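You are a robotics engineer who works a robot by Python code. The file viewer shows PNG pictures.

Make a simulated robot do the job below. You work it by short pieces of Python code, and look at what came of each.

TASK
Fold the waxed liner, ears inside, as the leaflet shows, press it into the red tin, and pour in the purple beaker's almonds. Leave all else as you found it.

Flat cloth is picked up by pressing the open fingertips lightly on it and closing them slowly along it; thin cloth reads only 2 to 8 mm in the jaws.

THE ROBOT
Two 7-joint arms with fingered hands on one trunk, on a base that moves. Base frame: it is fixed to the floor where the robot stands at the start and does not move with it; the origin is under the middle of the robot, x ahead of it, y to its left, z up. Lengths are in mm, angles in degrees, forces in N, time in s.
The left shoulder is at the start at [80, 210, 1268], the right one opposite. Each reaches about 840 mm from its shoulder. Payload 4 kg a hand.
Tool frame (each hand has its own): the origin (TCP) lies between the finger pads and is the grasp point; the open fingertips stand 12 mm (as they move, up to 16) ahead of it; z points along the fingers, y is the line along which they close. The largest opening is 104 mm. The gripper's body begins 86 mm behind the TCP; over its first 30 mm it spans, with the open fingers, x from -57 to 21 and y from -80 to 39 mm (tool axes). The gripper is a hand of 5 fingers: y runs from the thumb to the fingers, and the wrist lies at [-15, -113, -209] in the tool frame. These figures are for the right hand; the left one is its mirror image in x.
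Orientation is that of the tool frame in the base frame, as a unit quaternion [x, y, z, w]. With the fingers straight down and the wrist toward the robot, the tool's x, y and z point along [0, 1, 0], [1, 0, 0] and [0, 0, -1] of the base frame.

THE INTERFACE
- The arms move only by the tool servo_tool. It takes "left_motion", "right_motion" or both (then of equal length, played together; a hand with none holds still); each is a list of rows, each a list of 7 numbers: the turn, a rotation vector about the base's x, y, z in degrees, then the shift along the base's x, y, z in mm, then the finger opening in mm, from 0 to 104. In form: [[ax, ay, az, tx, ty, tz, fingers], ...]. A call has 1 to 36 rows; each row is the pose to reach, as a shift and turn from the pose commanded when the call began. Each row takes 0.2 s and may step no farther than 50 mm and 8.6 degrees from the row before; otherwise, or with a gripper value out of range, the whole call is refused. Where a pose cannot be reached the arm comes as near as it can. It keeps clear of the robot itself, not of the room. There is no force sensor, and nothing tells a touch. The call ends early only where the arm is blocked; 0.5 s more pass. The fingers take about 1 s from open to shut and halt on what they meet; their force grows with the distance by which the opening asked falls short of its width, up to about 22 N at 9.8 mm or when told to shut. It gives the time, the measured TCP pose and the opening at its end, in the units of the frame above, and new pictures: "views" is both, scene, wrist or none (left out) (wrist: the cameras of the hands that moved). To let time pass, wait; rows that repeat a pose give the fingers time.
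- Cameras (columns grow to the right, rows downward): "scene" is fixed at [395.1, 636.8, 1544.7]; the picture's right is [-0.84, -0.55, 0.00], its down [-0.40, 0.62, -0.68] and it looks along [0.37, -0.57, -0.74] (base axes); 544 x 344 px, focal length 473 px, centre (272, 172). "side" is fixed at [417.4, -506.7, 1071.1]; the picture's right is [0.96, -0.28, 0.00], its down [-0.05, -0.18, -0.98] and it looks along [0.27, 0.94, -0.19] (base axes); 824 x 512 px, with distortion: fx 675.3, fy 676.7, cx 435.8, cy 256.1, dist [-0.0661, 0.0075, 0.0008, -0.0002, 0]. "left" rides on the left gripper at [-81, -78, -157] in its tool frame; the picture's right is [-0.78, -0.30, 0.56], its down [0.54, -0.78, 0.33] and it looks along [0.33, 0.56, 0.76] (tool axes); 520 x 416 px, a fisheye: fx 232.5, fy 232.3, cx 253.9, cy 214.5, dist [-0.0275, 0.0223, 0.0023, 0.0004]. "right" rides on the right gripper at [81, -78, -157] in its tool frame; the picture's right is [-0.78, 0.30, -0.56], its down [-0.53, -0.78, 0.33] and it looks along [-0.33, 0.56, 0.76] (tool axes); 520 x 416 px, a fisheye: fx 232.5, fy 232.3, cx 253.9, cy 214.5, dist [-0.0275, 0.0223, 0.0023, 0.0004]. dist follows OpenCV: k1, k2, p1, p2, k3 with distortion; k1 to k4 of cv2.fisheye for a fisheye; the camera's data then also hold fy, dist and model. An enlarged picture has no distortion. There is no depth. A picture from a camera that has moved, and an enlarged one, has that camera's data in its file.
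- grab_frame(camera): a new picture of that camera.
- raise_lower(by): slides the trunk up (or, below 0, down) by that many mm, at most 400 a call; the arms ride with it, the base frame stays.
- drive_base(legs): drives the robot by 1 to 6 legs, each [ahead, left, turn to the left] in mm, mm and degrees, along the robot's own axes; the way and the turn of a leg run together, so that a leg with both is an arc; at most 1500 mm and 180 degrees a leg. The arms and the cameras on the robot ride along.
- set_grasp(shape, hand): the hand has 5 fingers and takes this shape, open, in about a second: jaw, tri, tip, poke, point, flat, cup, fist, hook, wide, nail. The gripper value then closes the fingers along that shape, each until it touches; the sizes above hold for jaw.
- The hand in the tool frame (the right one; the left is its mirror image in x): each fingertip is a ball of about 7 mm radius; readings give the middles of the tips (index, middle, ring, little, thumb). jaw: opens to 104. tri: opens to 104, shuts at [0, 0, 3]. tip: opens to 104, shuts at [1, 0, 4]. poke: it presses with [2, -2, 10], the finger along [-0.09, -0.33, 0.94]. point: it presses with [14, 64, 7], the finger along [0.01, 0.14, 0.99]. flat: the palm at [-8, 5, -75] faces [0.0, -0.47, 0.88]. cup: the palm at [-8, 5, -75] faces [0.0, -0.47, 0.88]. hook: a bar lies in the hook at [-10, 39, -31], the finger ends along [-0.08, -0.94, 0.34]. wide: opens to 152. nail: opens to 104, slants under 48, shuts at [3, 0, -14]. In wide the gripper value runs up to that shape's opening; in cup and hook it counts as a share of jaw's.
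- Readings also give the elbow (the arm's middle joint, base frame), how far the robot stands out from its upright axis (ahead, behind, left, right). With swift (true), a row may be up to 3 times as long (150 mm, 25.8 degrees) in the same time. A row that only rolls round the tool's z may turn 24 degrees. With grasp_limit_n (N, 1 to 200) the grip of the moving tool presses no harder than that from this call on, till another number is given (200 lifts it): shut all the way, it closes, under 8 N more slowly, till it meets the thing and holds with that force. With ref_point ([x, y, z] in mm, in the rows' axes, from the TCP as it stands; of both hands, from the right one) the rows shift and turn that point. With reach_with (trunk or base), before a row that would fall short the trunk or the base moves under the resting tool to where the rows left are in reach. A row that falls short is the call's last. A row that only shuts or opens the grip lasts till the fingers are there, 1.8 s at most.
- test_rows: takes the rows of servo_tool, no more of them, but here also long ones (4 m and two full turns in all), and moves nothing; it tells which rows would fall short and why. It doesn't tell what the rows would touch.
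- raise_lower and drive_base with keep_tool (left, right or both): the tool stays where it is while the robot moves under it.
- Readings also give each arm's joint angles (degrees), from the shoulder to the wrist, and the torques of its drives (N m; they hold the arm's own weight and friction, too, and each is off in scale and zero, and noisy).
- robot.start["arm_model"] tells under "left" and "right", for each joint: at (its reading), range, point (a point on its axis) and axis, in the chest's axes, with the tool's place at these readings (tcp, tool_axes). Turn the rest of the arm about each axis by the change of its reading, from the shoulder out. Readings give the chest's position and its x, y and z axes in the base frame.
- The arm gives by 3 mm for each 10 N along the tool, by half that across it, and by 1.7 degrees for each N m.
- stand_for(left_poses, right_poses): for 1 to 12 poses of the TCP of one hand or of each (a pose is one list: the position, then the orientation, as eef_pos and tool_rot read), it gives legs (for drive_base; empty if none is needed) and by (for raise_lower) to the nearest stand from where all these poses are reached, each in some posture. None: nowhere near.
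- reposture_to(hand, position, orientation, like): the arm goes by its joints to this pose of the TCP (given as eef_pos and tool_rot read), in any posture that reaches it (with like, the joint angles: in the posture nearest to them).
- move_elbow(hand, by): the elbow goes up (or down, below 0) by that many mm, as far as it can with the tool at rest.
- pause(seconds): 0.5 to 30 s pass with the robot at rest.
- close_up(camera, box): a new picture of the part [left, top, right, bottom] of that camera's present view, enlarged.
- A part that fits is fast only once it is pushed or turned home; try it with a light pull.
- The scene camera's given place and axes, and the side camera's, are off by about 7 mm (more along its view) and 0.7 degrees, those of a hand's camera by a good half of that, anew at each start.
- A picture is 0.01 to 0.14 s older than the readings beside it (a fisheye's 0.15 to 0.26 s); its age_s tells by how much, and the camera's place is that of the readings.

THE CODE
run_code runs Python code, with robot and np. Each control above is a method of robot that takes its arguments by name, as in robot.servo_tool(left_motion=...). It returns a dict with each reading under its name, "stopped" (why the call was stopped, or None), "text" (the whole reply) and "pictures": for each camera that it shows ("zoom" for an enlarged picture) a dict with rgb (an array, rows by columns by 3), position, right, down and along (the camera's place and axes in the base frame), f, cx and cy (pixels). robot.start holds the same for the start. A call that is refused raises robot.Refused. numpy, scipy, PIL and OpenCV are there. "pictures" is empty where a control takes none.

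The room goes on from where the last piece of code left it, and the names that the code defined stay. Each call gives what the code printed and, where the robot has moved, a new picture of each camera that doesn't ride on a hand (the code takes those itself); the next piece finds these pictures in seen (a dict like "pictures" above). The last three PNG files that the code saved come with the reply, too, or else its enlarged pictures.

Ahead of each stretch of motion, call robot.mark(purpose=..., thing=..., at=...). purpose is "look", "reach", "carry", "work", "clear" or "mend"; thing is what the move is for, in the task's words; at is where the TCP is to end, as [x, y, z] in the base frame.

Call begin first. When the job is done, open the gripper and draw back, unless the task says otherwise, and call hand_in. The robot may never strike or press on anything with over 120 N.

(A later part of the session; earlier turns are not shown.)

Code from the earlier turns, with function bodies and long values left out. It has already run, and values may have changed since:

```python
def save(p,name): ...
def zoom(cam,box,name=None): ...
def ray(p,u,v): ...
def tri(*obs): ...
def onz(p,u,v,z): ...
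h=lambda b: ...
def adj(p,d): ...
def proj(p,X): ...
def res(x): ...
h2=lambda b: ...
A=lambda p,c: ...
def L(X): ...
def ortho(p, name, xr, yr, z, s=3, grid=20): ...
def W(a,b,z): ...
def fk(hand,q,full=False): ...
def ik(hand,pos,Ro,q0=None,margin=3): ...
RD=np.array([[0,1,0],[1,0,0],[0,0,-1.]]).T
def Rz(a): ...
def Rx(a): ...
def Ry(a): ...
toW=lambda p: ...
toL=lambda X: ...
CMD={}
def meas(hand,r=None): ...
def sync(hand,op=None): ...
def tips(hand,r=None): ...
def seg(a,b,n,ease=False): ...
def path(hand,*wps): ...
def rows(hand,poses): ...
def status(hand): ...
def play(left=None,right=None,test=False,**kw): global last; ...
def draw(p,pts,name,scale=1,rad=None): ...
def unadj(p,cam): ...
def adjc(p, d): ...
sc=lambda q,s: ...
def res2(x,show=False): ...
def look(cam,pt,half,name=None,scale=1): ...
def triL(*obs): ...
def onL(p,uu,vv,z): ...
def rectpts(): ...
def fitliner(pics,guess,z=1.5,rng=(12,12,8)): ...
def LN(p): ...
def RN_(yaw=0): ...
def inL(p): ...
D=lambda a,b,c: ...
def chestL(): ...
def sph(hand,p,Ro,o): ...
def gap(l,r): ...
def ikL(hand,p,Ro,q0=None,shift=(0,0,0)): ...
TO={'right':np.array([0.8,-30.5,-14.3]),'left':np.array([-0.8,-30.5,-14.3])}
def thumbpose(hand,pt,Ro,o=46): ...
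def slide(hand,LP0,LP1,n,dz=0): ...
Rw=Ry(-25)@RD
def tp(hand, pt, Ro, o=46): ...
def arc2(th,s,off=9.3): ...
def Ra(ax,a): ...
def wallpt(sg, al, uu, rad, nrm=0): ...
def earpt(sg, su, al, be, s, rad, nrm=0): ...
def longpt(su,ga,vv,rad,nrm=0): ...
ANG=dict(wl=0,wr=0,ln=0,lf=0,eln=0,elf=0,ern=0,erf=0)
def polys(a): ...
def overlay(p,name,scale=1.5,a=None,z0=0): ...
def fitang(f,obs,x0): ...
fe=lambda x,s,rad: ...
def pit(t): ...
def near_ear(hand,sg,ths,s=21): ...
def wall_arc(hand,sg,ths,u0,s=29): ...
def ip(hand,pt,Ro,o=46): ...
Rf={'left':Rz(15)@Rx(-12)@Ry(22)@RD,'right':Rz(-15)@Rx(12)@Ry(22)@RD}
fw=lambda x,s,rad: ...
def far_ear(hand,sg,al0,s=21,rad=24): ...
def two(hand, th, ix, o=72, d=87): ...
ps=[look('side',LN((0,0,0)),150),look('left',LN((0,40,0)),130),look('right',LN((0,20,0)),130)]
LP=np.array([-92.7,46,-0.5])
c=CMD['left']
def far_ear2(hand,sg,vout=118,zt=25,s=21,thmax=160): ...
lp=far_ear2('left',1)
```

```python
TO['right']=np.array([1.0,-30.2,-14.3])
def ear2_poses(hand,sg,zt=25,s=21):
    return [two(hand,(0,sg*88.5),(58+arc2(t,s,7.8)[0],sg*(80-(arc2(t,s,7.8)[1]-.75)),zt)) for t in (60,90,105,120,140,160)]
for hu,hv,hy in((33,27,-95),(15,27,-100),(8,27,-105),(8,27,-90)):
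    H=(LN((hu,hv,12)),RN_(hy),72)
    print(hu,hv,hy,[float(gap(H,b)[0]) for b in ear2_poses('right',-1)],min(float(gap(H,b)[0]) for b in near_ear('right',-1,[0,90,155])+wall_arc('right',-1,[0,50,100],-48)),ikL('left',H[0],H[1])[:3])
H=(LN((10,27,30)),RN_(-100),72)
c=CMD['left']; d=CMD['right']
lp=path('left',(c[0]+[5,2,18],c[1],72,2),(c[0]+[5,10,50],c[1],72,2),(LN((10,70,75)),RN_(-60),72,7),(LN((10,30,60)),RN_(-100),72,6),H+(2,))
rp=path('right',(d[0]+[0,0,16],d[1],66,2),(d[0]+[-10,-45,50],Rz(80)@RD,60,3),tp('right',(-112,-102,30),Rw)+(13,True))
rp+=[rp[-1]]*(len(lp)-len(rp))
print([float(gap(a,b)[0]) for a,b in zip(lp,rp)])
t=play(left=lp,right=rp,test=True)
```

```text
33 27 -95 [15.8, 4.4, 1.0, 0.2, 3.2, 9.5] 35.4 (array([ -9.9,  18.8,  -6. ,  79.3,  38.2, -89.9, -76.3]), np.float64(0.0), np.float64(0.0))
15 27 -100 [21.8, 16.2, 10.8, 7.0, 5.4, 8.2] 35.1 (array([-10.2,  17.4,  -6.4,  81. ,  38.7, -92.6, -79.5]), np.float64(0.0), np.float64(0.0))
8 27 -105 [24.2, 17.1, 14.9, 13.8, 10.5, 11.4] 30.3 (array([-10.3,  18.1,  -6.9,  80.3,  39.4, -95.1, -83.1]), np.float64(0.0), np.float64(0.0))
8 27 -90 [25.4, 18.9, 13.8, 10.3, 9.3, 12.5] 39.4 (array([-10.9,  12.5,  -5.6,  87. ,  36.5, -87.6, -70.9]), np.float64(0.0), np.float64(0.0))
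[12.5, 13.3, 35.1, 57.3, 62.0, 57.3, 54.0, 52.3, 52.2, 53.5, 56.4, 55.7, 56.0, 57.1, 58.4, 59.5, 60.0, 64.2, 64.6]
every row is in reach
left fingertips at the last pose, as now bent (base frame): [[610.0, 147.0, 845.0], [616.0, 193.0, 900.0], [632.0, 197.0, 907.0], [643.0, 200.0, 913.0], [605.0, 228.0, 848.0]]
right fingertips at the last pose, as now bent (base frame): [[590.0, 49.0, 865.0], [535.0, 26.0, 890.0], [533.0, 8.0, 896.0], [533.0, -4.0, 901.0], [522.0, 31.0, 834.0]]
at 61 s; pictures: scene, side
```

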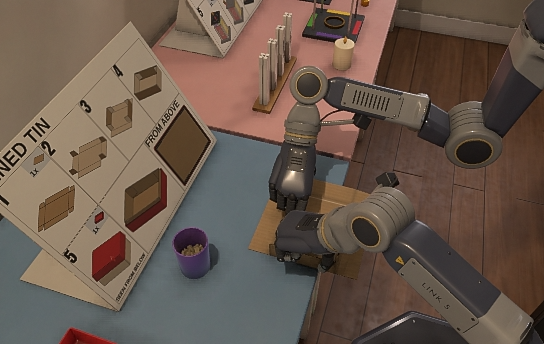

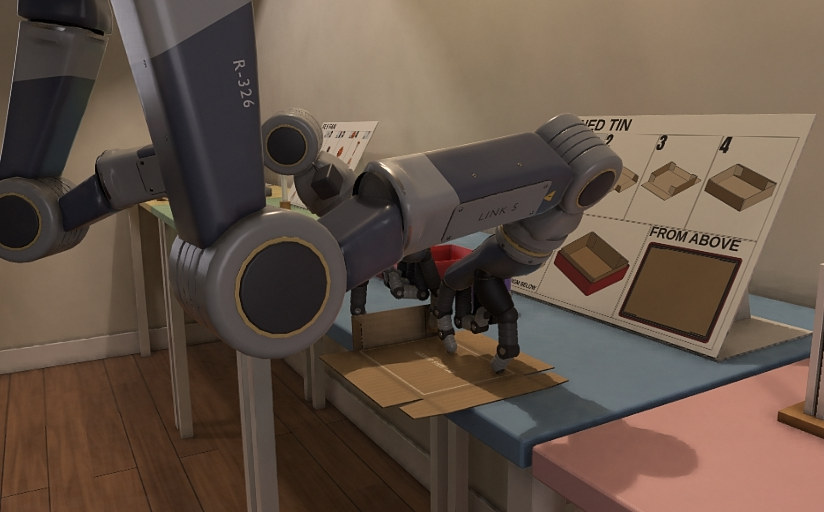

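```python
rp=[d]*3+rp[:-1]
lp=lp[:4]+[lp[3]]*0+seg(lp[3],lp[10],9)+lp[11:]+seg(H,(LN((9,27,14)),RN_(-102),72),2)+seg((LN((9,27,14)),RN_(-102),72),(LN((9,27,8)),RN_(-102),72),2)
rp+=[rp[-1]]*(len(lp)-len(rp))
g=[float(gap(a,b)[0]) for a,b in zip(lp,rp)]; print(g); assert min(g)>8
robot.mark(purpose='reach',thing='waxed liner, hold the base and go to the near right ear',at=toW(rp[-1][0]).tolist())
play(left=lp,right=rp)
ps=[look('side',LN((0,0,0)),150),look('left',LN((0,-20,0)),100),look('scene',LN((0,0,0)),170)]
for p in ps: fitliner([p],LP,rng=(6,6,4))
ANG['elf']=84
overlay(ps[0],'z1.png',1.2); overlay(ps[1],'z2.png'); overlay(ps[2],'z3.png')
```

```text
[13.9, 17.7, 27.0, 30.3, 25.5, 31.8, 40.0, 45.7, 43.1, 41.9, 42.2, 44.0, 47.2, 45.6, 45.4, 46.3, 47.9, 49.9, 51.7, 57.8, 64.6, 63.7, 62.5, 62.4, 62.4]
t 67.4 stopped None
left pos [-81.6  71.8  14.2] err [ 1.9 -1.1  6.2] rot err [-0.1 -0.1  0.1] open 73.8 / 72.0 idx [-91.   29.7   9.9] thumb [-72.2 114.4  10.9]
   q [-15.1, 17.4, -0.9, 81.5, 37.4, -94.5, -81.3] tq [-0.27, 4.32, -0.92, 1.95, -0.42, 0.04, -0.13]
right pos [-170.8  -57.5   31.5] err [ 1.4 -1.2  1.7] rot err [ 0.3  0.1 -0. ] open 44.7 / 46.0 idx [-149.6  -57.3   56.7] thumb [-204.7  -55.9   31.6]
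   q [19.2, -54.2, -18.1, 115.5, 19.3, -2.0, -35.9] tq [-0.13, -3.65, -0.8, 5.95, 0.08, 0.92, 0.01]
liner [-93.1  45.   -0.2] score 0.5
liner [-92.8  44.1  -0.1] score 0.41
liner [-93.4  44.    0.3] score 0.25
at 67 s; pictures: scene, side, z1.png, z2.png, z3.png
```

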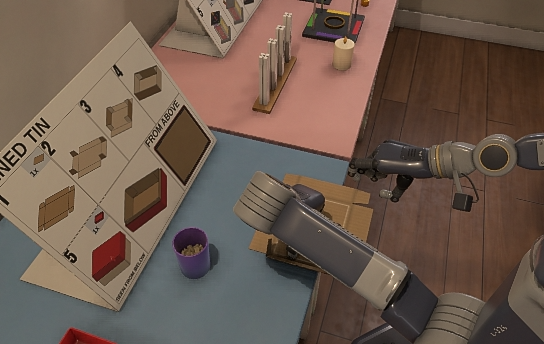

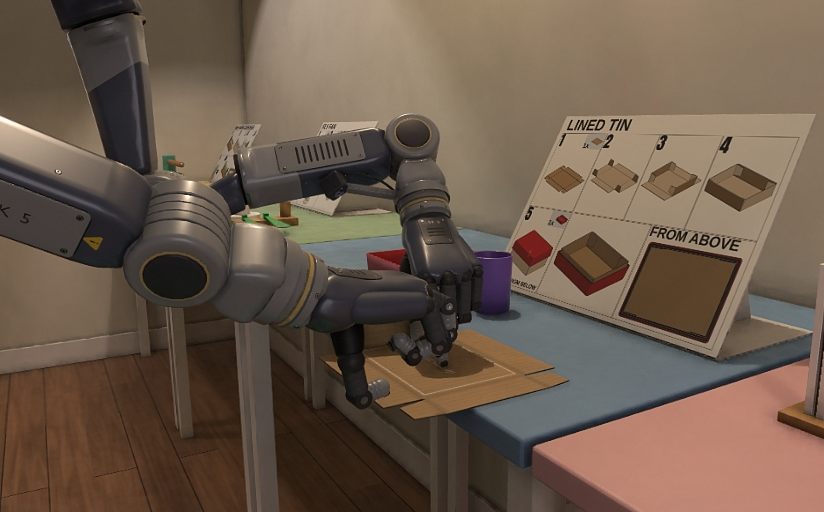

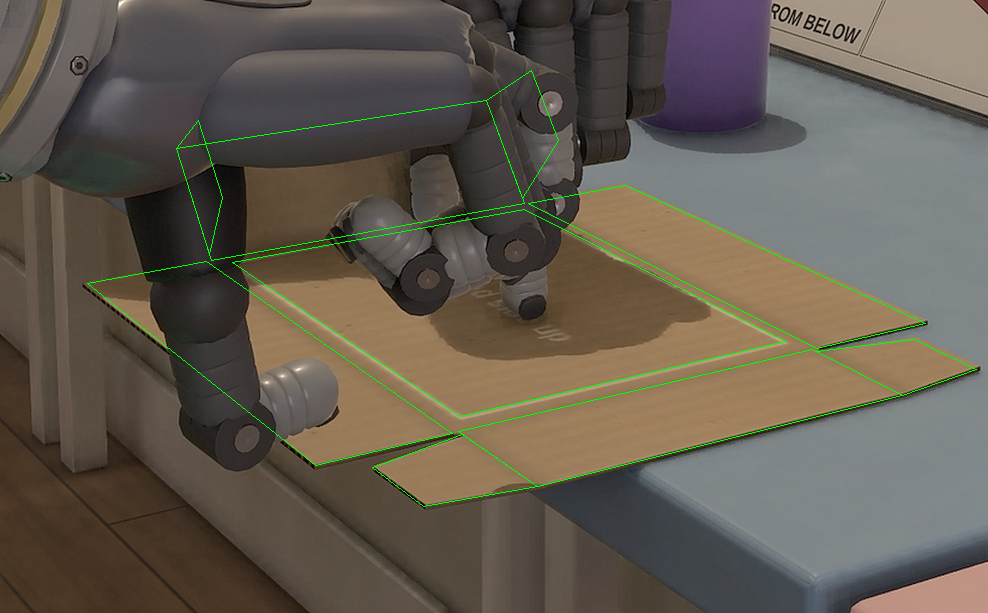

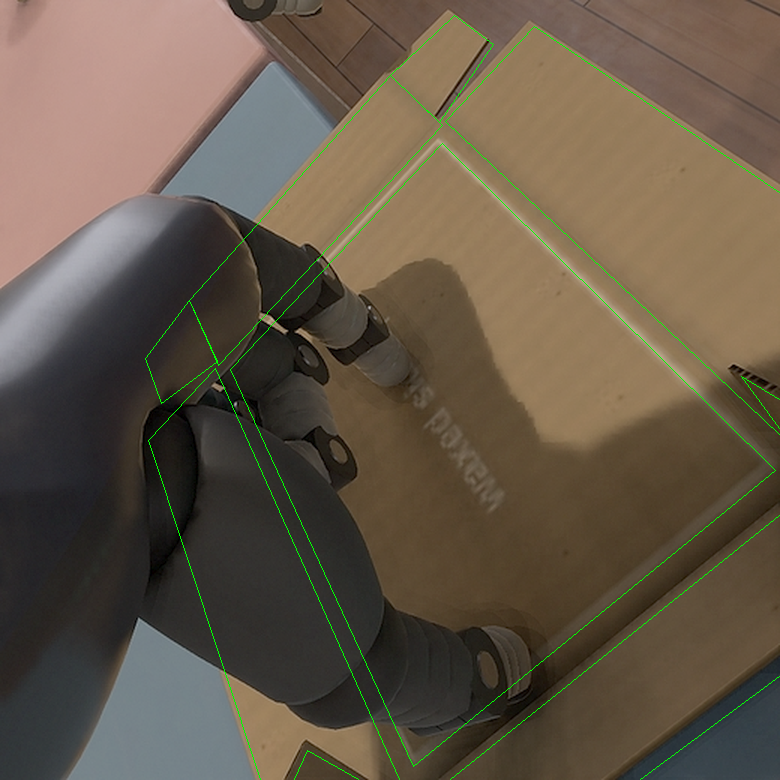

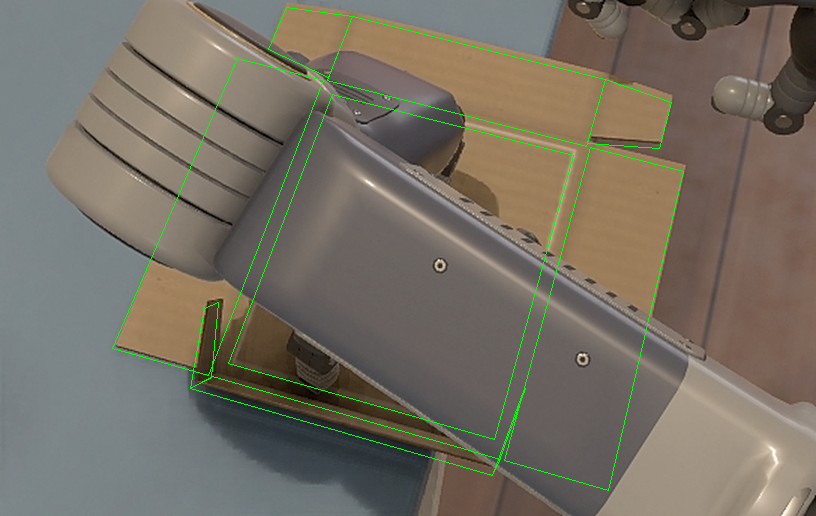

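```python
LP=np.array([-93.1,44.5,-0.1]); ANG['wl']=54
rp=path('right',tp('right',(-104,-102,-11),Rw)+(3,),tp('right',(-79,-102,-11),Rw)+(3,))
rp+=near_ear('right',-1,[5,20,35,50,65,80,95,110,125,138,149,156,158,158,158])
rp+=seg(rp[-1],tp('right',(-56,-102,26),pit(120)),2); rp+=seg(rp[-1],tp('right',(-82,-104,16),Rw),3)
rp+=seg(rp[-1],tp('right',(-78,-109,-11),Rw),2)
g=[float(gap(CMD['left'],b)[0]) for b in rp]; assert min(g)>8
robot.mark(purpose='work',thing='waxed liner, near right ear',at=toW(rp[20][0]).tolist())
play(right=rp)
n1=look('side',LN((-40,-90,10)),70); n2=look('left',LN((-40,-90,10)),60)
ANG['ern']=86; overlay(n1,'z1.png',1.2); overlay(n2,'z2.png')
```

```text
t 74.0 stopped None
right pos [-137.1  -65.8   -8.5] err [ 0.7 -0.4  2.7] rot err [ 0.4 -0.2  0. ] open 46.3 / 46.0 idx [-116.1  -65.5   16.8] thumb [-171.7  -64.3   -8.2]
   q [16.3, -43.0, -16.1, 105.9, -12.2, -2.3, 0.5] tq [-0.24, -2.19, -1.17, 6.3, 0.13, 1.12, 0.03]
at 74 s; pictures: scene, side, z1.png, z2.png
```

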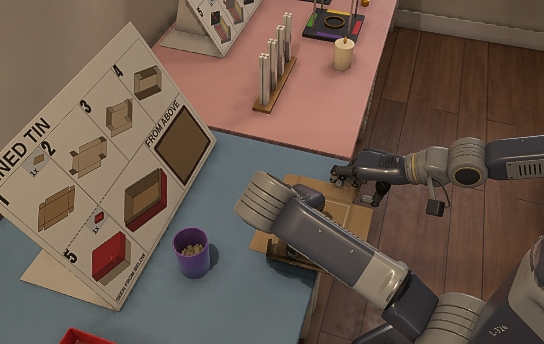

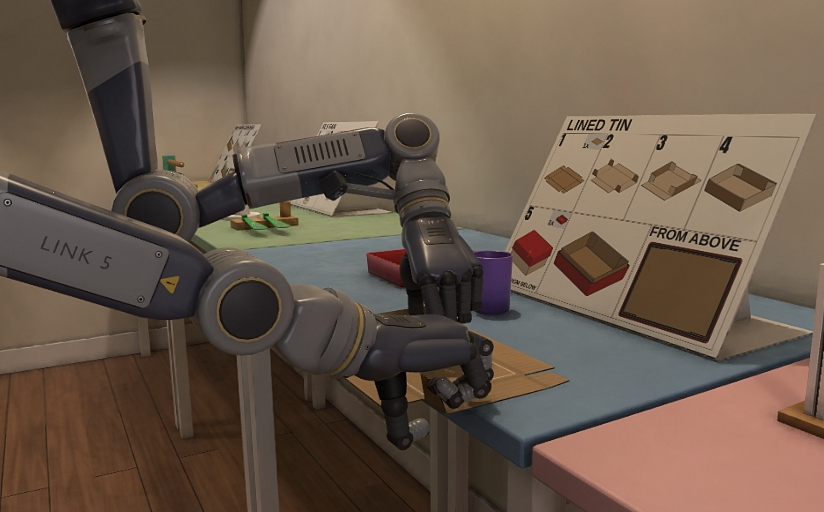

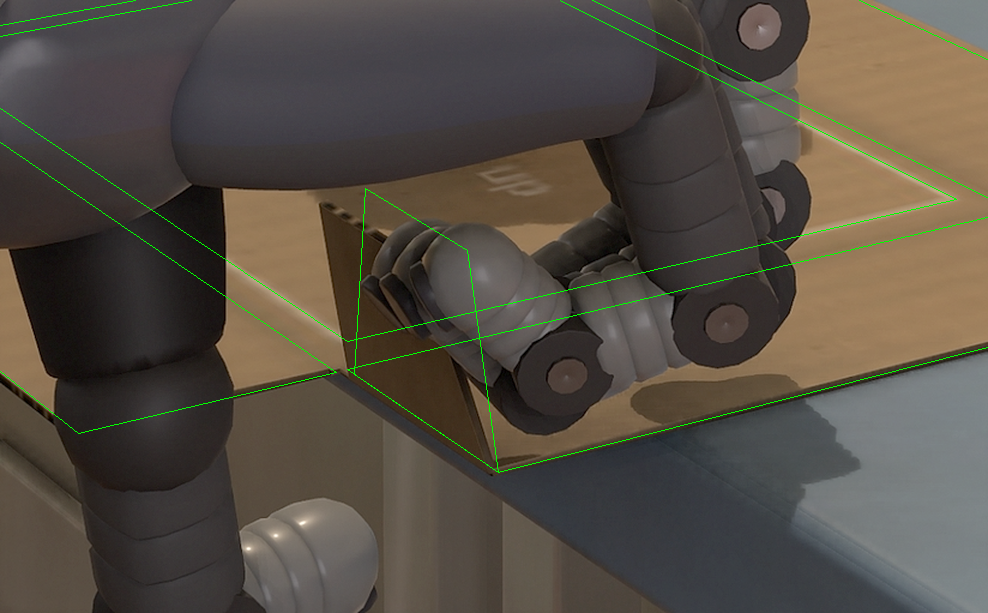

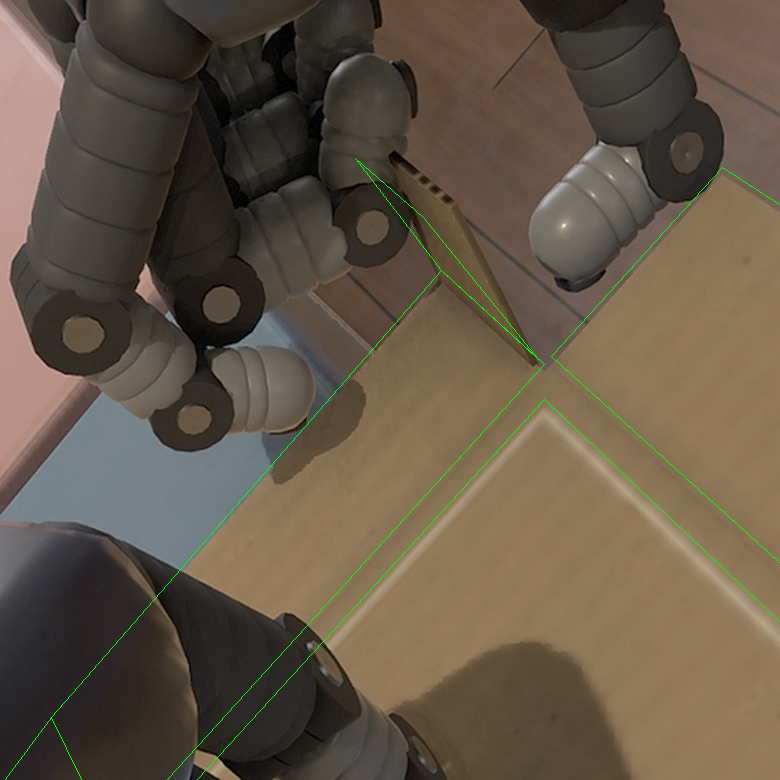

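```python
rp=path('right',tp('right',(-64,-110,-13),Rw)+(2,),tp('right',(-50,-109,-12),Rw)+(2,))
rp+=wall_arc('right',-1,[4,16,28,40,52,64,76,88,98,105,105],-50)
k=len(rp)
rp+=seg(rp[-1],tp('right',(-42,-100,54),Ry(-20)@RD),2); rp+=seg(rp[-1],two('right',(0,-120),(79,-120,54)),6,True)
g=[float(gap(CMD['left'],b)[0]) for b in rp]; print(min(g)); assert min(g)>8
robot.mark(purpose='work',thing='waxed liner, lift the right short wall',at=toW(rp[k-1][0]).tolist())
play(right=rp)
n1=look('side',LN((0,-90,10)),110); n2=look('left',LN((-10,-80,10)),80); n3=look('right',LN((0,-80,10)),80)
ANG['wr']=53
overlay(n1,'z1.png',1.2); overlay(n2,'z2.png'); overlay(n3,'z3.png')
fitliner([look('side',LN((0,0,0)),150)],LP,rng=(4.5,4.5,3))
```

```text
32.7
t 79.5 stopped None
right pos [-57.  -74.3  58. ] err [0.8 1.3 1. ] rot err [ 0.4 -0.3  0.2] open 72.3 / 72.0 idx [-14.2 -74.4  54. ] thumb [-101.3  -74.1   54.7]
   q [16.5, -5.9, -26.7, 113.5, -7.9, -71.3, 8.6] tq [0.44, 3.54, 0.48, 6.25, 0.01, 0.88, -0.1]
liner [-93.3  45.4  -0.1] score 0.3
at 79 s; pictures: scene, side, z1.png, z2.png, z3.png
```

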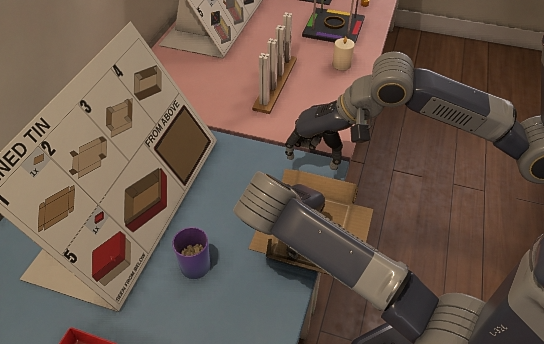

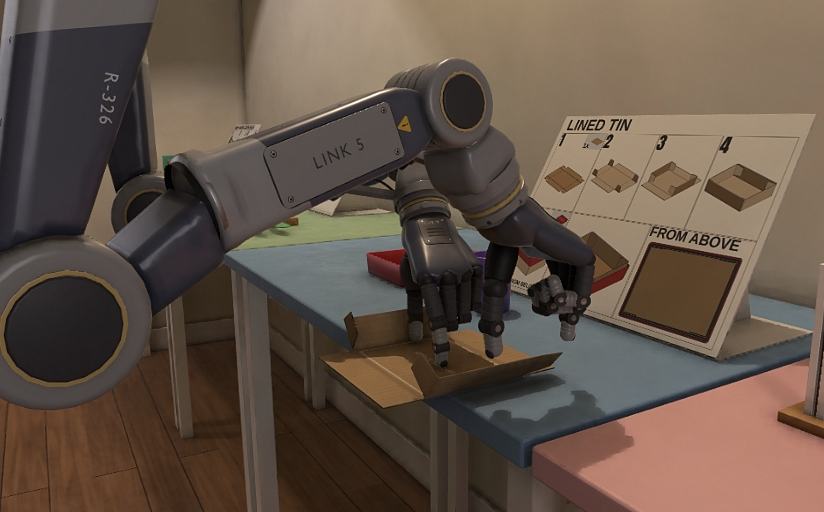

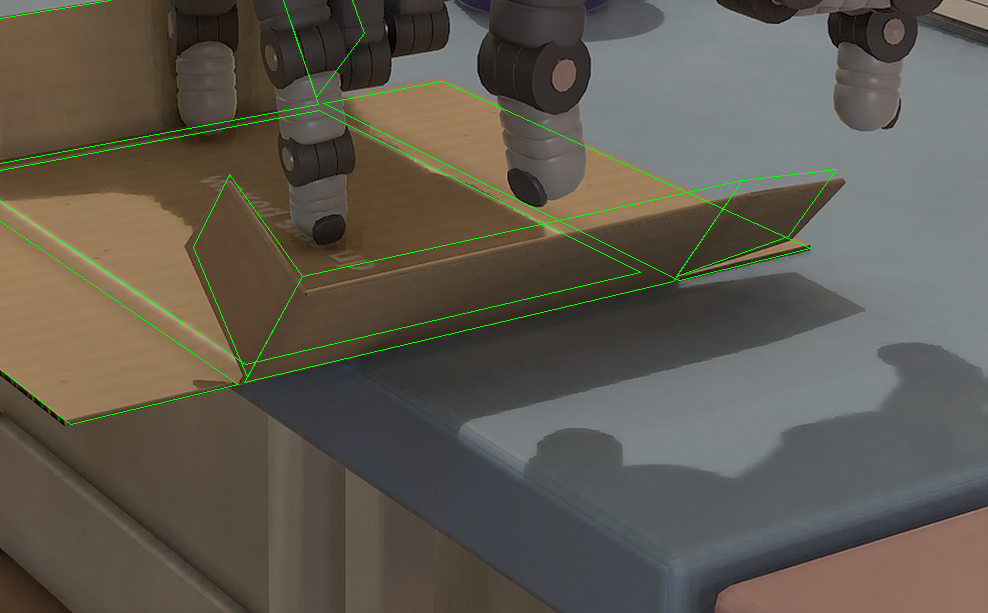

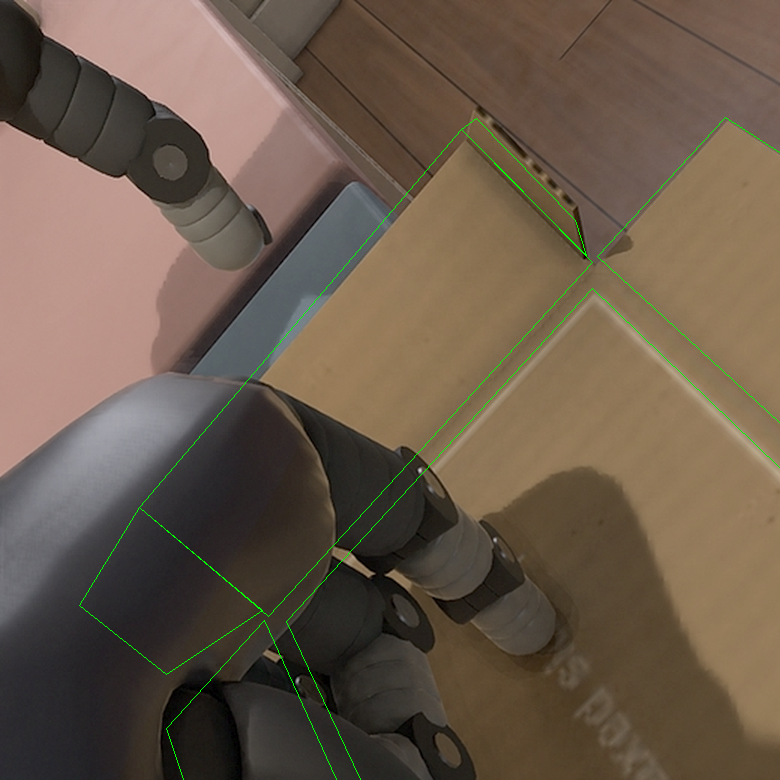

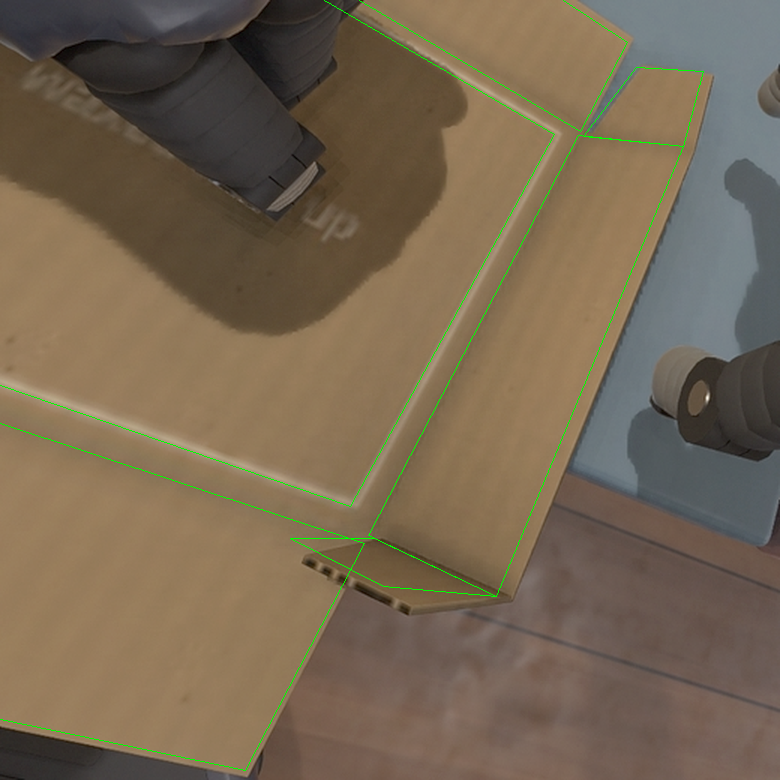

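```python
LP=np.array([-93.2,45,-0.1]); ANG['wr']=50; ANG['ern']=80
rp=far_ear2('right',-1,vout=119,thmax=162)
g=[float(gap(CMD['left'],b)[0]) for b in rp]; print(g); assert min(g)>6
robot.mark(purpose='work',thing='waxed liner, right short wall and far ear',at=toW(rp[-1][0]).tolist())
play(right=rp)
n1=look('side',LN((0,-80,15)),90,'z1.png'); n3=look('right',LN((10,-80,15)),70,'z2.png',1.5)
```

```text
[70.6, 64.0, 57.7, 54.7, 51.8, 49.2, 44.2, 38.7, 36.0, 33.6, 30.2, 26.3, 22.7, 19.9, 16.3, 11.9, 9.7, 9.3, 10.0, 11.4, 11.4, 11.4]
t 84.4 stopped None
right pos [-95.1 -32.8  27.9] err [-0.1 -0.5 -0.1] rot err [ 0.3 -0.2  0. ] open 69.6 / 72 idx [-55.5 -22.2  27.4] thumb [-136.8  -44.9   24.4]
   q [13.9, -14.5, -25.9, 113.6, -2.5, -63.4, -6.0] tq [0.1, 2.07, -0.59, 5.68, 0.26, 0.72, 0.05]
at 84 s; pictures: scene, side, z1.png, z2.png
```

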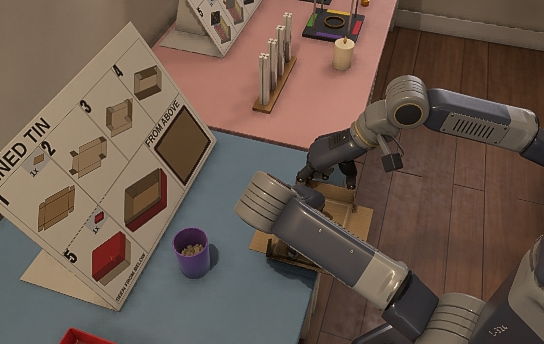

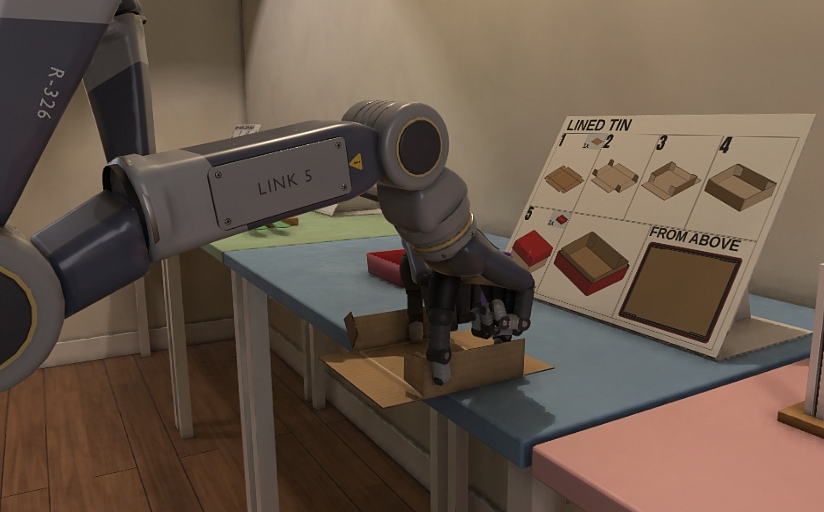

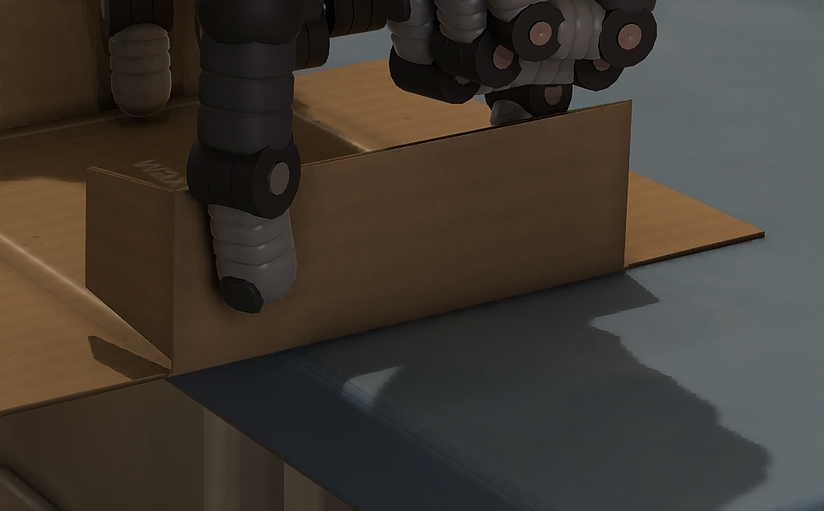

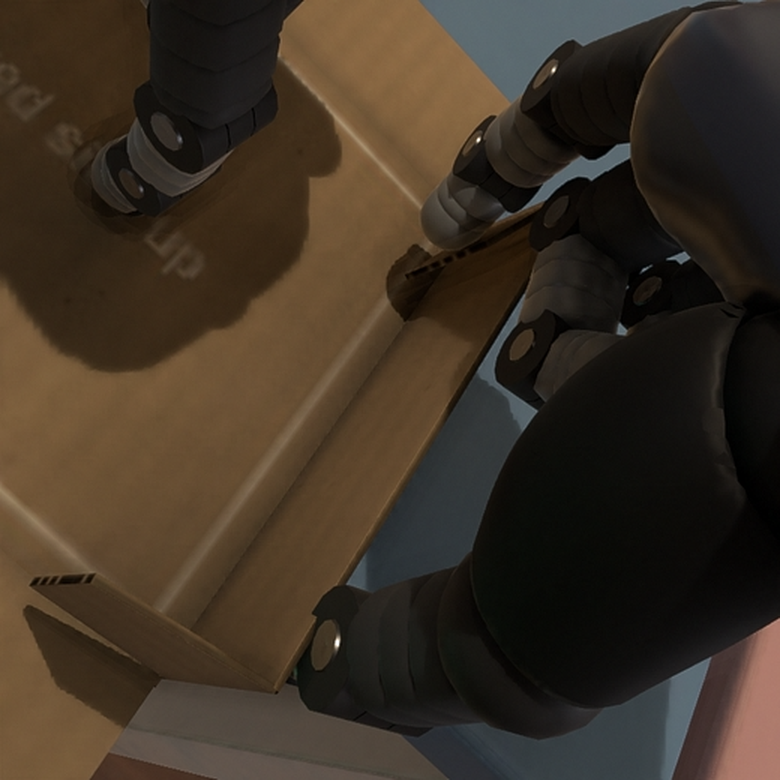

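```python
ANG['erf']=85
def cloud(a,parts):
    pts=[]
    for sg,k in((1,'l'),(-1,'r')):
        if 'w'+k in parts:
            pts+=[wallpt(sg,a['w'+k],x_,r_) for x_ in np.linspace(-58,58,24) for r_ in np.linspace(0,40,9)]
            for su,j in((-1,'n'),(1,'f')):
                pts+=[earpt(sg,su,a['w'+k],a['e'+k+j],s_,(2+7*s_/30)+f_*(38-11.3*s_/30)) for s_ in np.linspace(0,30,7) for f_ in np.linspace(0,1,8)]
    for su,j in((-1,'n'),(1,'f')):
        if 'l'+j in parts: pts+=[longpt(su,a['l'+j],x_,r_) for x_ in np.linspace(-80,80,33) for r_ in np.linspace(0,40,9)]
    return np.array([LN(q) for q in pts])
SPH=np.array([(0,-30,-14,9),(0,-52,-17,11),(0,-48,-50,12),(0,-40,-90,22),(0,30,-14,7),(3,50,-27,9),(8,55,-66,11),(10,22,-100,14),
 (-24,15,-52,20),(-24,45,-55,15),(-45,20,-60,14),(-30,40,-85,20),(-17,-5,-105,38),(-17,-45,-140,40),(-15,-80,-175,42),(-15,-113,-209,50),(81,-78,-157,25),
 (-9,8,-33,9),(-9,34,-35,10),(-9,-3,-47,8),(-25,4,-40,9),(-25,30,-42,10),(-42,4,-48,9),(-45,27,-50,10),(5,53,-46,9),(0,-50,-33,10)],float)
def clear(hand,pose,cl,skip=()):
    S=sph(hand,*pose); d=np.linalg.norm(S[:,None,:3]-cl[None],axis=2).min(1)-S[:,3]
    for i in skip: d[i]=1e3
    return round(float(d.min()),1),int(d.argmin())
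cl=cloud(ANG,('wl','wr'))
Hh=CMD['left']; Hh=(Hh[0]+[0,0,5],Hh[1],Hh[2])
res_=[]
for vt in(-45,-35,-25,-15,0,15):
  for yaw in(-30,-15,0,15,30,45,60):
    for p1 in(25,35,45):
        m1=m2=1e3
        for t in(0,30,60,80,100):
            o_,z_=arc2(t,30); P_=tp('right',(-59.7-o_,vt,z_),Rz(yaw)@Ry(-np.interp(t,[0,100],[25,p1]))@RD)
            m1=min(m1,gap(Hh,P_)[0]); m2=min(m2,clear('right',P_,cl)[0])
        res_.append((min(m1,m2),float(m1),m2,vt,yaw,p1))
for r_ in sorted(res_,reverse=True)[:14]: print(r_)
```

```text
(np.float64(4.7), 4.7, 10.0, -35, 45, 45)
(4.4, 5.7, 4.4, -45, 45, 45)
(np.float64(4.1), 4.1, 4.5, -35, 60, 45)
(np.float64(3.6), 3.6, 24.0, 15, -30, 45)
(np.float64(3.5), 3.5, 23.1, -15, 45, 45)
(np.float64(3.5), 3.5, 16.7, -25, 45, 45)
(3.4, 4.2, 3.4, -15, -30, 45)
(3.4, 3.6, 3.4, -15, -30, 25)
(np.float64(2.4), 2.4, 7.5, -25, 30, 45)
(np.float64(2.0), 2.0, 33.1, 15, 15, 45)
(np.float64(2.0), 2.0, 27.9, 0, 30, 45)
(np.float64(1.4), 1.4, 2.1, -35, 30, 45)
(np.float64(1.2), 1.2, 14.6, -15, 30, 45)
(np.float64(0.7), 0.7, 3.4, -15, -30, 35)
at 84 s; pictures: none, as the robot has not moved
```

```python
def long_arc(ths,vt=0,p1=33,s=30):
    return [tp('right',(-59.7-arc2(t,s)[0],vt,arc2(t,s)[1]),Ry(-np.interp(t,[0,100],[25,p1]))@RD) for t in ths]
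for hu,hv,hy in((38,0,-90),(42,0,-90),(42,-5,-90),(45,0,-90),(42,0,-80),(42,0,-100)):
    H=(LN((hu,hv,13)),RN_(hy),72)
    print(hu,hv,hy,clear('left',H,cl),[[float(gap(H,b)[0]) for b in long_arc([0,60,90,108],0,p1)] for p1 in(25,33,40)])
print([clear('right',b,cl) for b in long_arc([0,30,60,90,108])])
H=(LN((42,0,8)),RN_(-90),72)
t=play(left=[H]*4,right=[tp('right',(-116,0,20),Rw),tp('right',(-116,0,-11),Rw)]+long_arc([0,108]),test=True)
for b in [tp('right',(-116,0,-11),Rw)]+long_arc([0,108]): print(ikL('right',b[0],b[1],[0,-20,-30,100,-60,-50,70]))
```

```text
38 0 -90 (18.2, 1) [[50.5, 34.4, 19.1, 9.4], [50.5, 38.7, 24.5, 15.5], [50.5, 41.3, 27.4, 18.8]]
42 0 -90 (15.2, 1) [[54.1, 38.4, 22.9, 13.2], [54.1, 42.5, 28.0, 19.0], [54.1, 44.9, 31.2, 22.6]]
42 -5 -90 (15.6, 5) [[53.2, 38.6, 22.9, 13.2], [53.2, 42.6, 28.0, 19.0], [53.2, 44.8, 31.1, 22.5]]
45 0 -90 (13.1, 1) [[56.8, 41.4, 25.8, 16.1], [56.8, 45.4, 30.7, 21.7], [56.8, 47.6, 34.0, 25.4]]
42 0 -80 (12.0, 5) [[48.8, 36.0, 22.1, 12.5], [48.8, 38.3, 27.2, 18.2], [48.8, 41.4, 30.3, 21.7]]
42 0 -100 (10.6, 1) [[45.7, 35.3, 19.6, 10.0], [45.7, 39.7, 27.2, 18.3], [45.7, 43.5, 29.8, 22.2]]
[(15.4, 22), (25.8, 22), (33.7, 22), (39.4, 22), (42.2, 22)]
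every row is in reach
left fingertips at the last pose, as now bent (base frame): [[656.0, 128.0, 823.0], [652.0, 176.0, 874.0], [667.0, 183.0, 883.0], [678.0, 187.0, 889.0], [631.0, 213.0, 824.0]]
right fingertips at the last pose, as now bent (base frame): [[614.0, 160.0, 877.0], [554.0, 135.0, 894.0], [552.0, 117.0, 900.0], [550.0, 105.0, 904.0], [547.0, 141.0, 830.0]]
(array([-16.2, -30.5, -34. ,  98.5, -84.3, -48. ,  87.7]), np.float64(0.0), np.float64(0.0), array([-557.1, -193.5,  198.5]))
(array([-12.7, -27.6, -33.7,  98.2, -80.3, -45.1,  82.9]), np.float64(0.0), np.float64(0.0), array([-547.7, -181.1,  190.5]))
(array([-14.5, -25.7, -32.7, 101.2, -86. , -45.7,  85.1]), np.float64(0.0), np.float64(0.0), array([-538.2, -183.3,  185.6]))
at 84 s; pictures: scene, side
```

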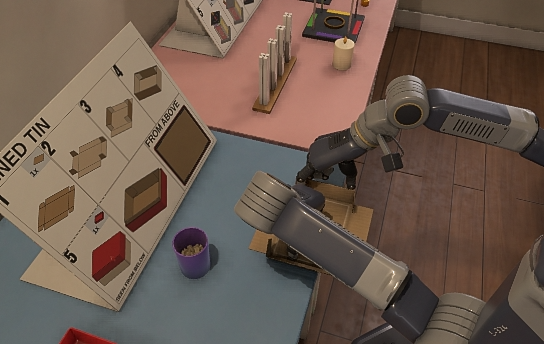

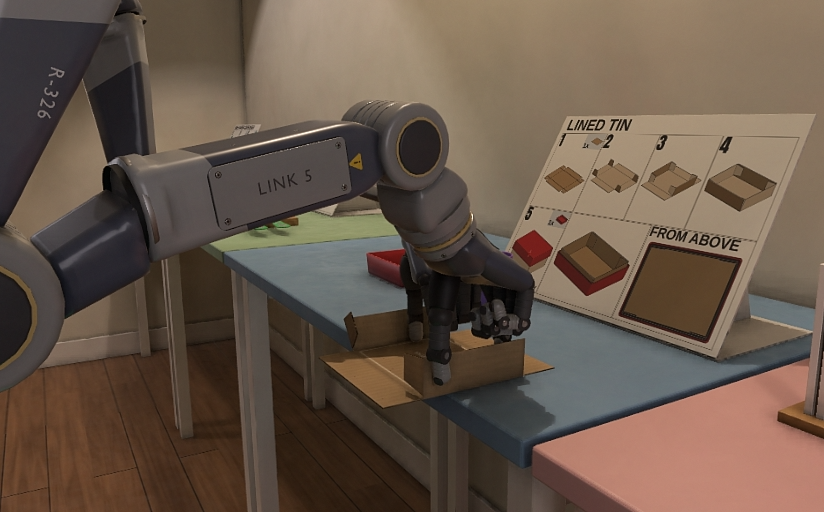

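```python
c=CMD['left']; d=CMD['right']
rp=path('right',(d[0]+[5,-2,18],d[1],72,2),(d[0]+[5,-8,50],d[1],72,2),tp('right',(-118,0,32),Rw)+(8,True))
lp=[c]*4+path('left',(c[0]+[0,0,16],c[1],72,2),(LN((42,0,22)),RN_(-90),72,3),(LN((42,0,13)),RN_(-90),72,1),(LN((42,0,8)),RN_(-90),72,2))
g=[float(gap(a,b)[0]) for a,b in zip(lp,rp)]; print(g,[clear('right',b,cl)[0] for b in rp[3:]]); assert min(g)>8
robot.mark(purpose='reach',thing='waxed liner, near long wall',at=toW(rp[-1][0]).tolist())
play(left=lp,right=rp)
ps=[look('side',LN((0,0,0)),150),look('left',LN((-20,0,0)),110),look('right',LN((-20,0,0)),110)]
for p in ps: fitliner([p],LP,rng=(6,6,4))
overlay(ps[0],'z1.png',1.2); overlay(ps[1],'z2.png'); overlay(ps[2],'z3.png')
```

```text
[14.5, 19.3, 24.7, 26.9, 19.0, 7.6, -6.5, 4.4, 28.3, 43.7, 56.7, 54.1] [25.3, 20.7, 8.6, 8.4, 17.2, 37.3, 38.7, 43.6, 46.7]
Traceback (most recent call last):
  File "code51", line 5, in <module>
    g=[float(gap(a,b)[0]) for a,b in zip(lp,rp)]; print(g,[clear('right',b,cl)[0] for b in rp[3:]]); assert min(g)>8
                                                                                                            ^^^^^^^^
AssertionError
at 84 s; pictures: none, as the robot has not moved
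```

```python
def bez(a,m,b,n):
    out=seg(a,b,n,True); res=[]
    for i,(p,Ro,o) in enumerate(out):
        t=(i+1)/n; t=0.5*t+0.5*(3*t*t-2*t**3)
        res.append(((1-t)**2*a[0]+2*t*(1-t)*np.array(m,float)+t*t*b[0],Ro,o))
    return res
rp=path('right',(d[0]+[5,-2,18],d[1],72,2),(d[0]+[3,-10,50],d[1],72,2))
rp+=bez(rp[-1],LN((-95,-95,85)),tp('right',(-118,0,32),Rw),8)
g=[float(gap(a,b)[0]) for a,b in zip(lp,rp)]; g2=[clear('right',b,cl)[0] for b in rp[3:]]; print(g,g2); assert min(g)>8 and min(g2)>5
robot.mark(purpose='reach',thing='waxed liner, near long wall',at=toW(rp[-1][0]).tolist())
play(left=lp,right=rp)
ps=[look('side',LN((0,0,0)),150),look('left',LN((-20,0,0)),100),look('right',LN((-20,0,0)),100)]
for p in ps: fitliner([p],LP,rng=(6,6,4))
overlay(ps[0],'z1.png',1.2); overlay(ps[1],'z2.png'); overlay(ps[2],'z3.png')
```

```text
[14.5, 19.3, 25.2, 28.2, 27.4, 30.4, 22.0, 35.6, 54.2, 58.6, 62.8, 54.1] [26.1, 24.3, 21.3, 25.3, 33.8, 40.2, 46.3, 46.0, 46.7]
t 88.1 stopped None
left pos [-50.4  43.8  13. ] err [ 0.8 -1.1  5. ] rot err [-0.1 -0.2  0. ] open 71.7 / 72.0 idx [-50.7   0.7   8.7] thumb [-50.6  87.7  10.1]
   q [-18.1, 19.8, -0.6, 78.3, 35.1, -84.9, -69.8] tq [0.33, 4.46, -0.63, 1.76, -0.62, 0.13, -0.14]
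right pos [-176.5   44.6   31. ] err [ 1.3  0.5 -0.8] rot err [ 0.1 -0.2  0.1] open 40.6 / 46.0 idx [-157.1   45.    54.8] thumb [-207.9   45.2   32. ]
   q [10.6, -46.5, -40.4, 106.9, -96.7, -28.4, 79.2] tq [-0.21, -3.99, -2.15, 5.52, -0.6, 0.15, 0.0]
liner [-93.5  45.4  -0.3] score 0.31
liner [-92.6  47.5  -0.2] score 0.44
liner [-95.7  45.3  -0.2] score 0.27
at 88 s; pictures: scene, side, z1.png, z2.png, z3.png
```

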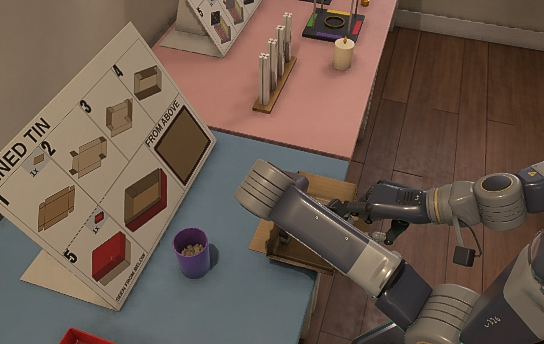

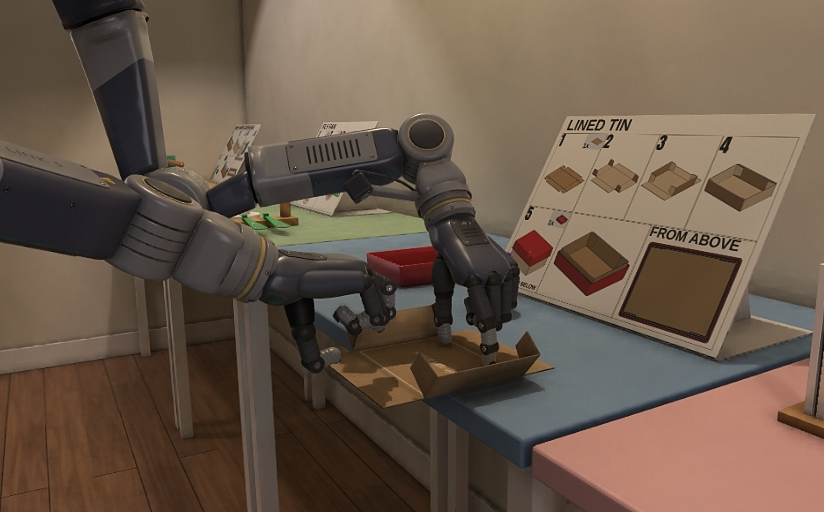

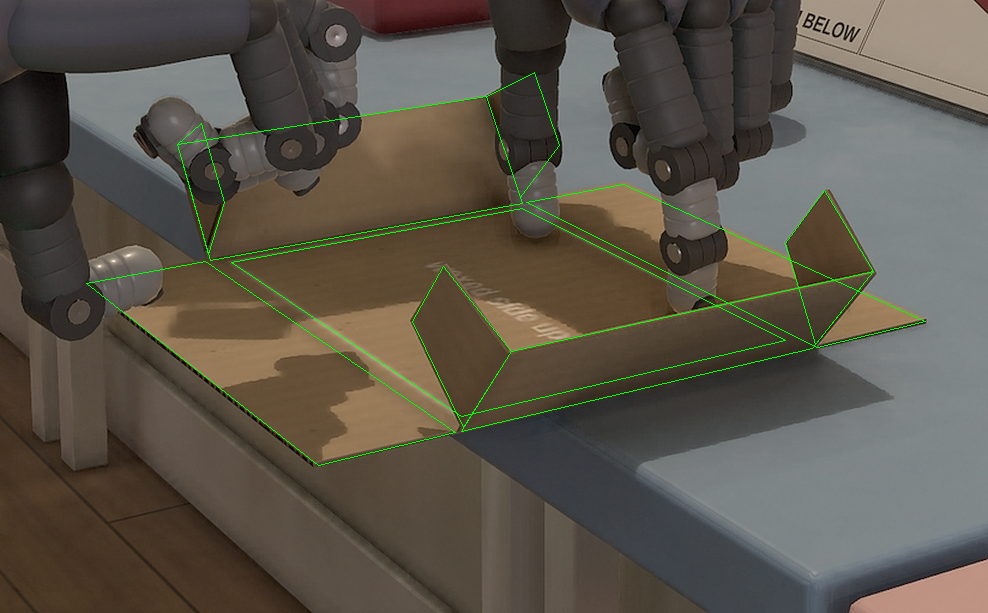

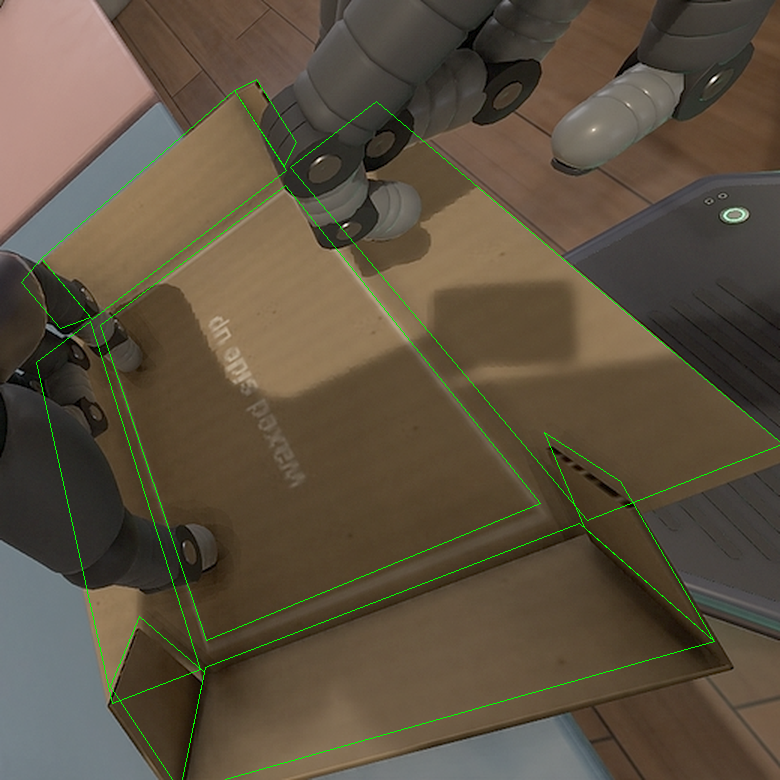

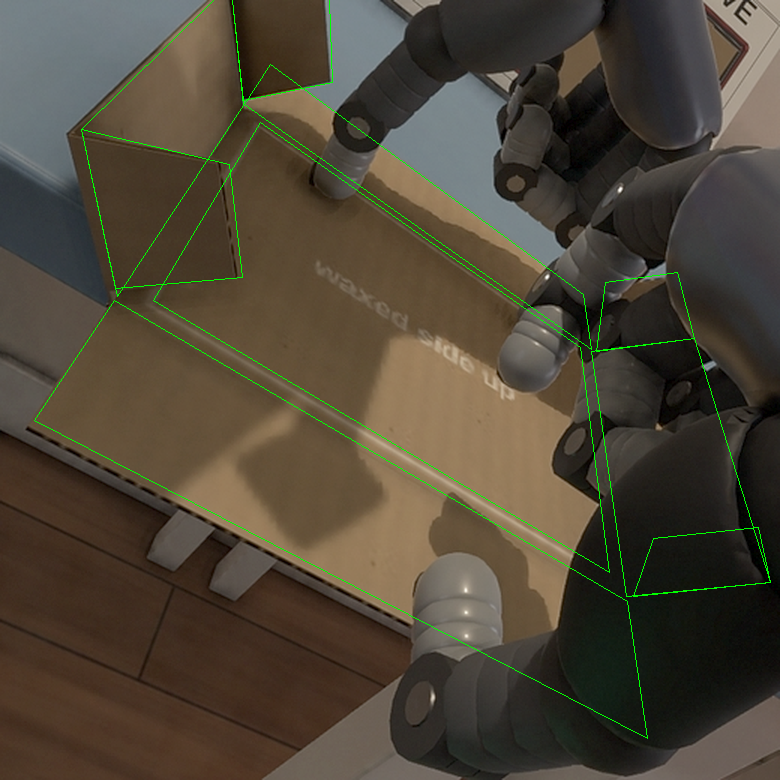

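```python
LP=np.array([-93.8,45.5,-0.2])
rp=path('right',tp('right',(-116,0,-12),Rw)+(3,),tp('right',(-93,0,-12),Rw)+(2,))
rp+=long_arc([4,16,28,40,52,64,76,88,98,106,110,110],0,30,s=32)
g=[float(gap(CMD['left'],b)[0]) for b in rp]; print(min(g)); assert min(g)>8
robot.mark(purpose='work',thing='waxed liner, near long wall',at=toW(rp[-1][0]).tolist())
play(right=rp)
ANG['ln']=108
ps=[look('side',LN((-30,0,15)),120),look('left',LN((-50,0,15)),90),look('right',LN((-50,30,15)),80)]
save(ps[0],'z1.png'); overlay(ps[1],'z2.png'); overlay(ps[2],'z3.png')
```

```text
13.8
t 92.0 stopped None
right pos [-116.7   43.8   37.3] err [ 1.3 -0.8  0.6] rot err [-0.  -0.4 -0. ] open 45.3 / 46 idx [-98.   44.9  64.8] thumb [-150.2   45.1   34.8]
   q [16.0, -37.7, -42.7, 103.0, -94.3, -26.2, 77.6] tq [0.69, -2.44, -1.71, 6.03, -0.35, 0.44, -0.07]
at 92 s; pictures: scene, side, z1.png, z2.png, z3.png
```

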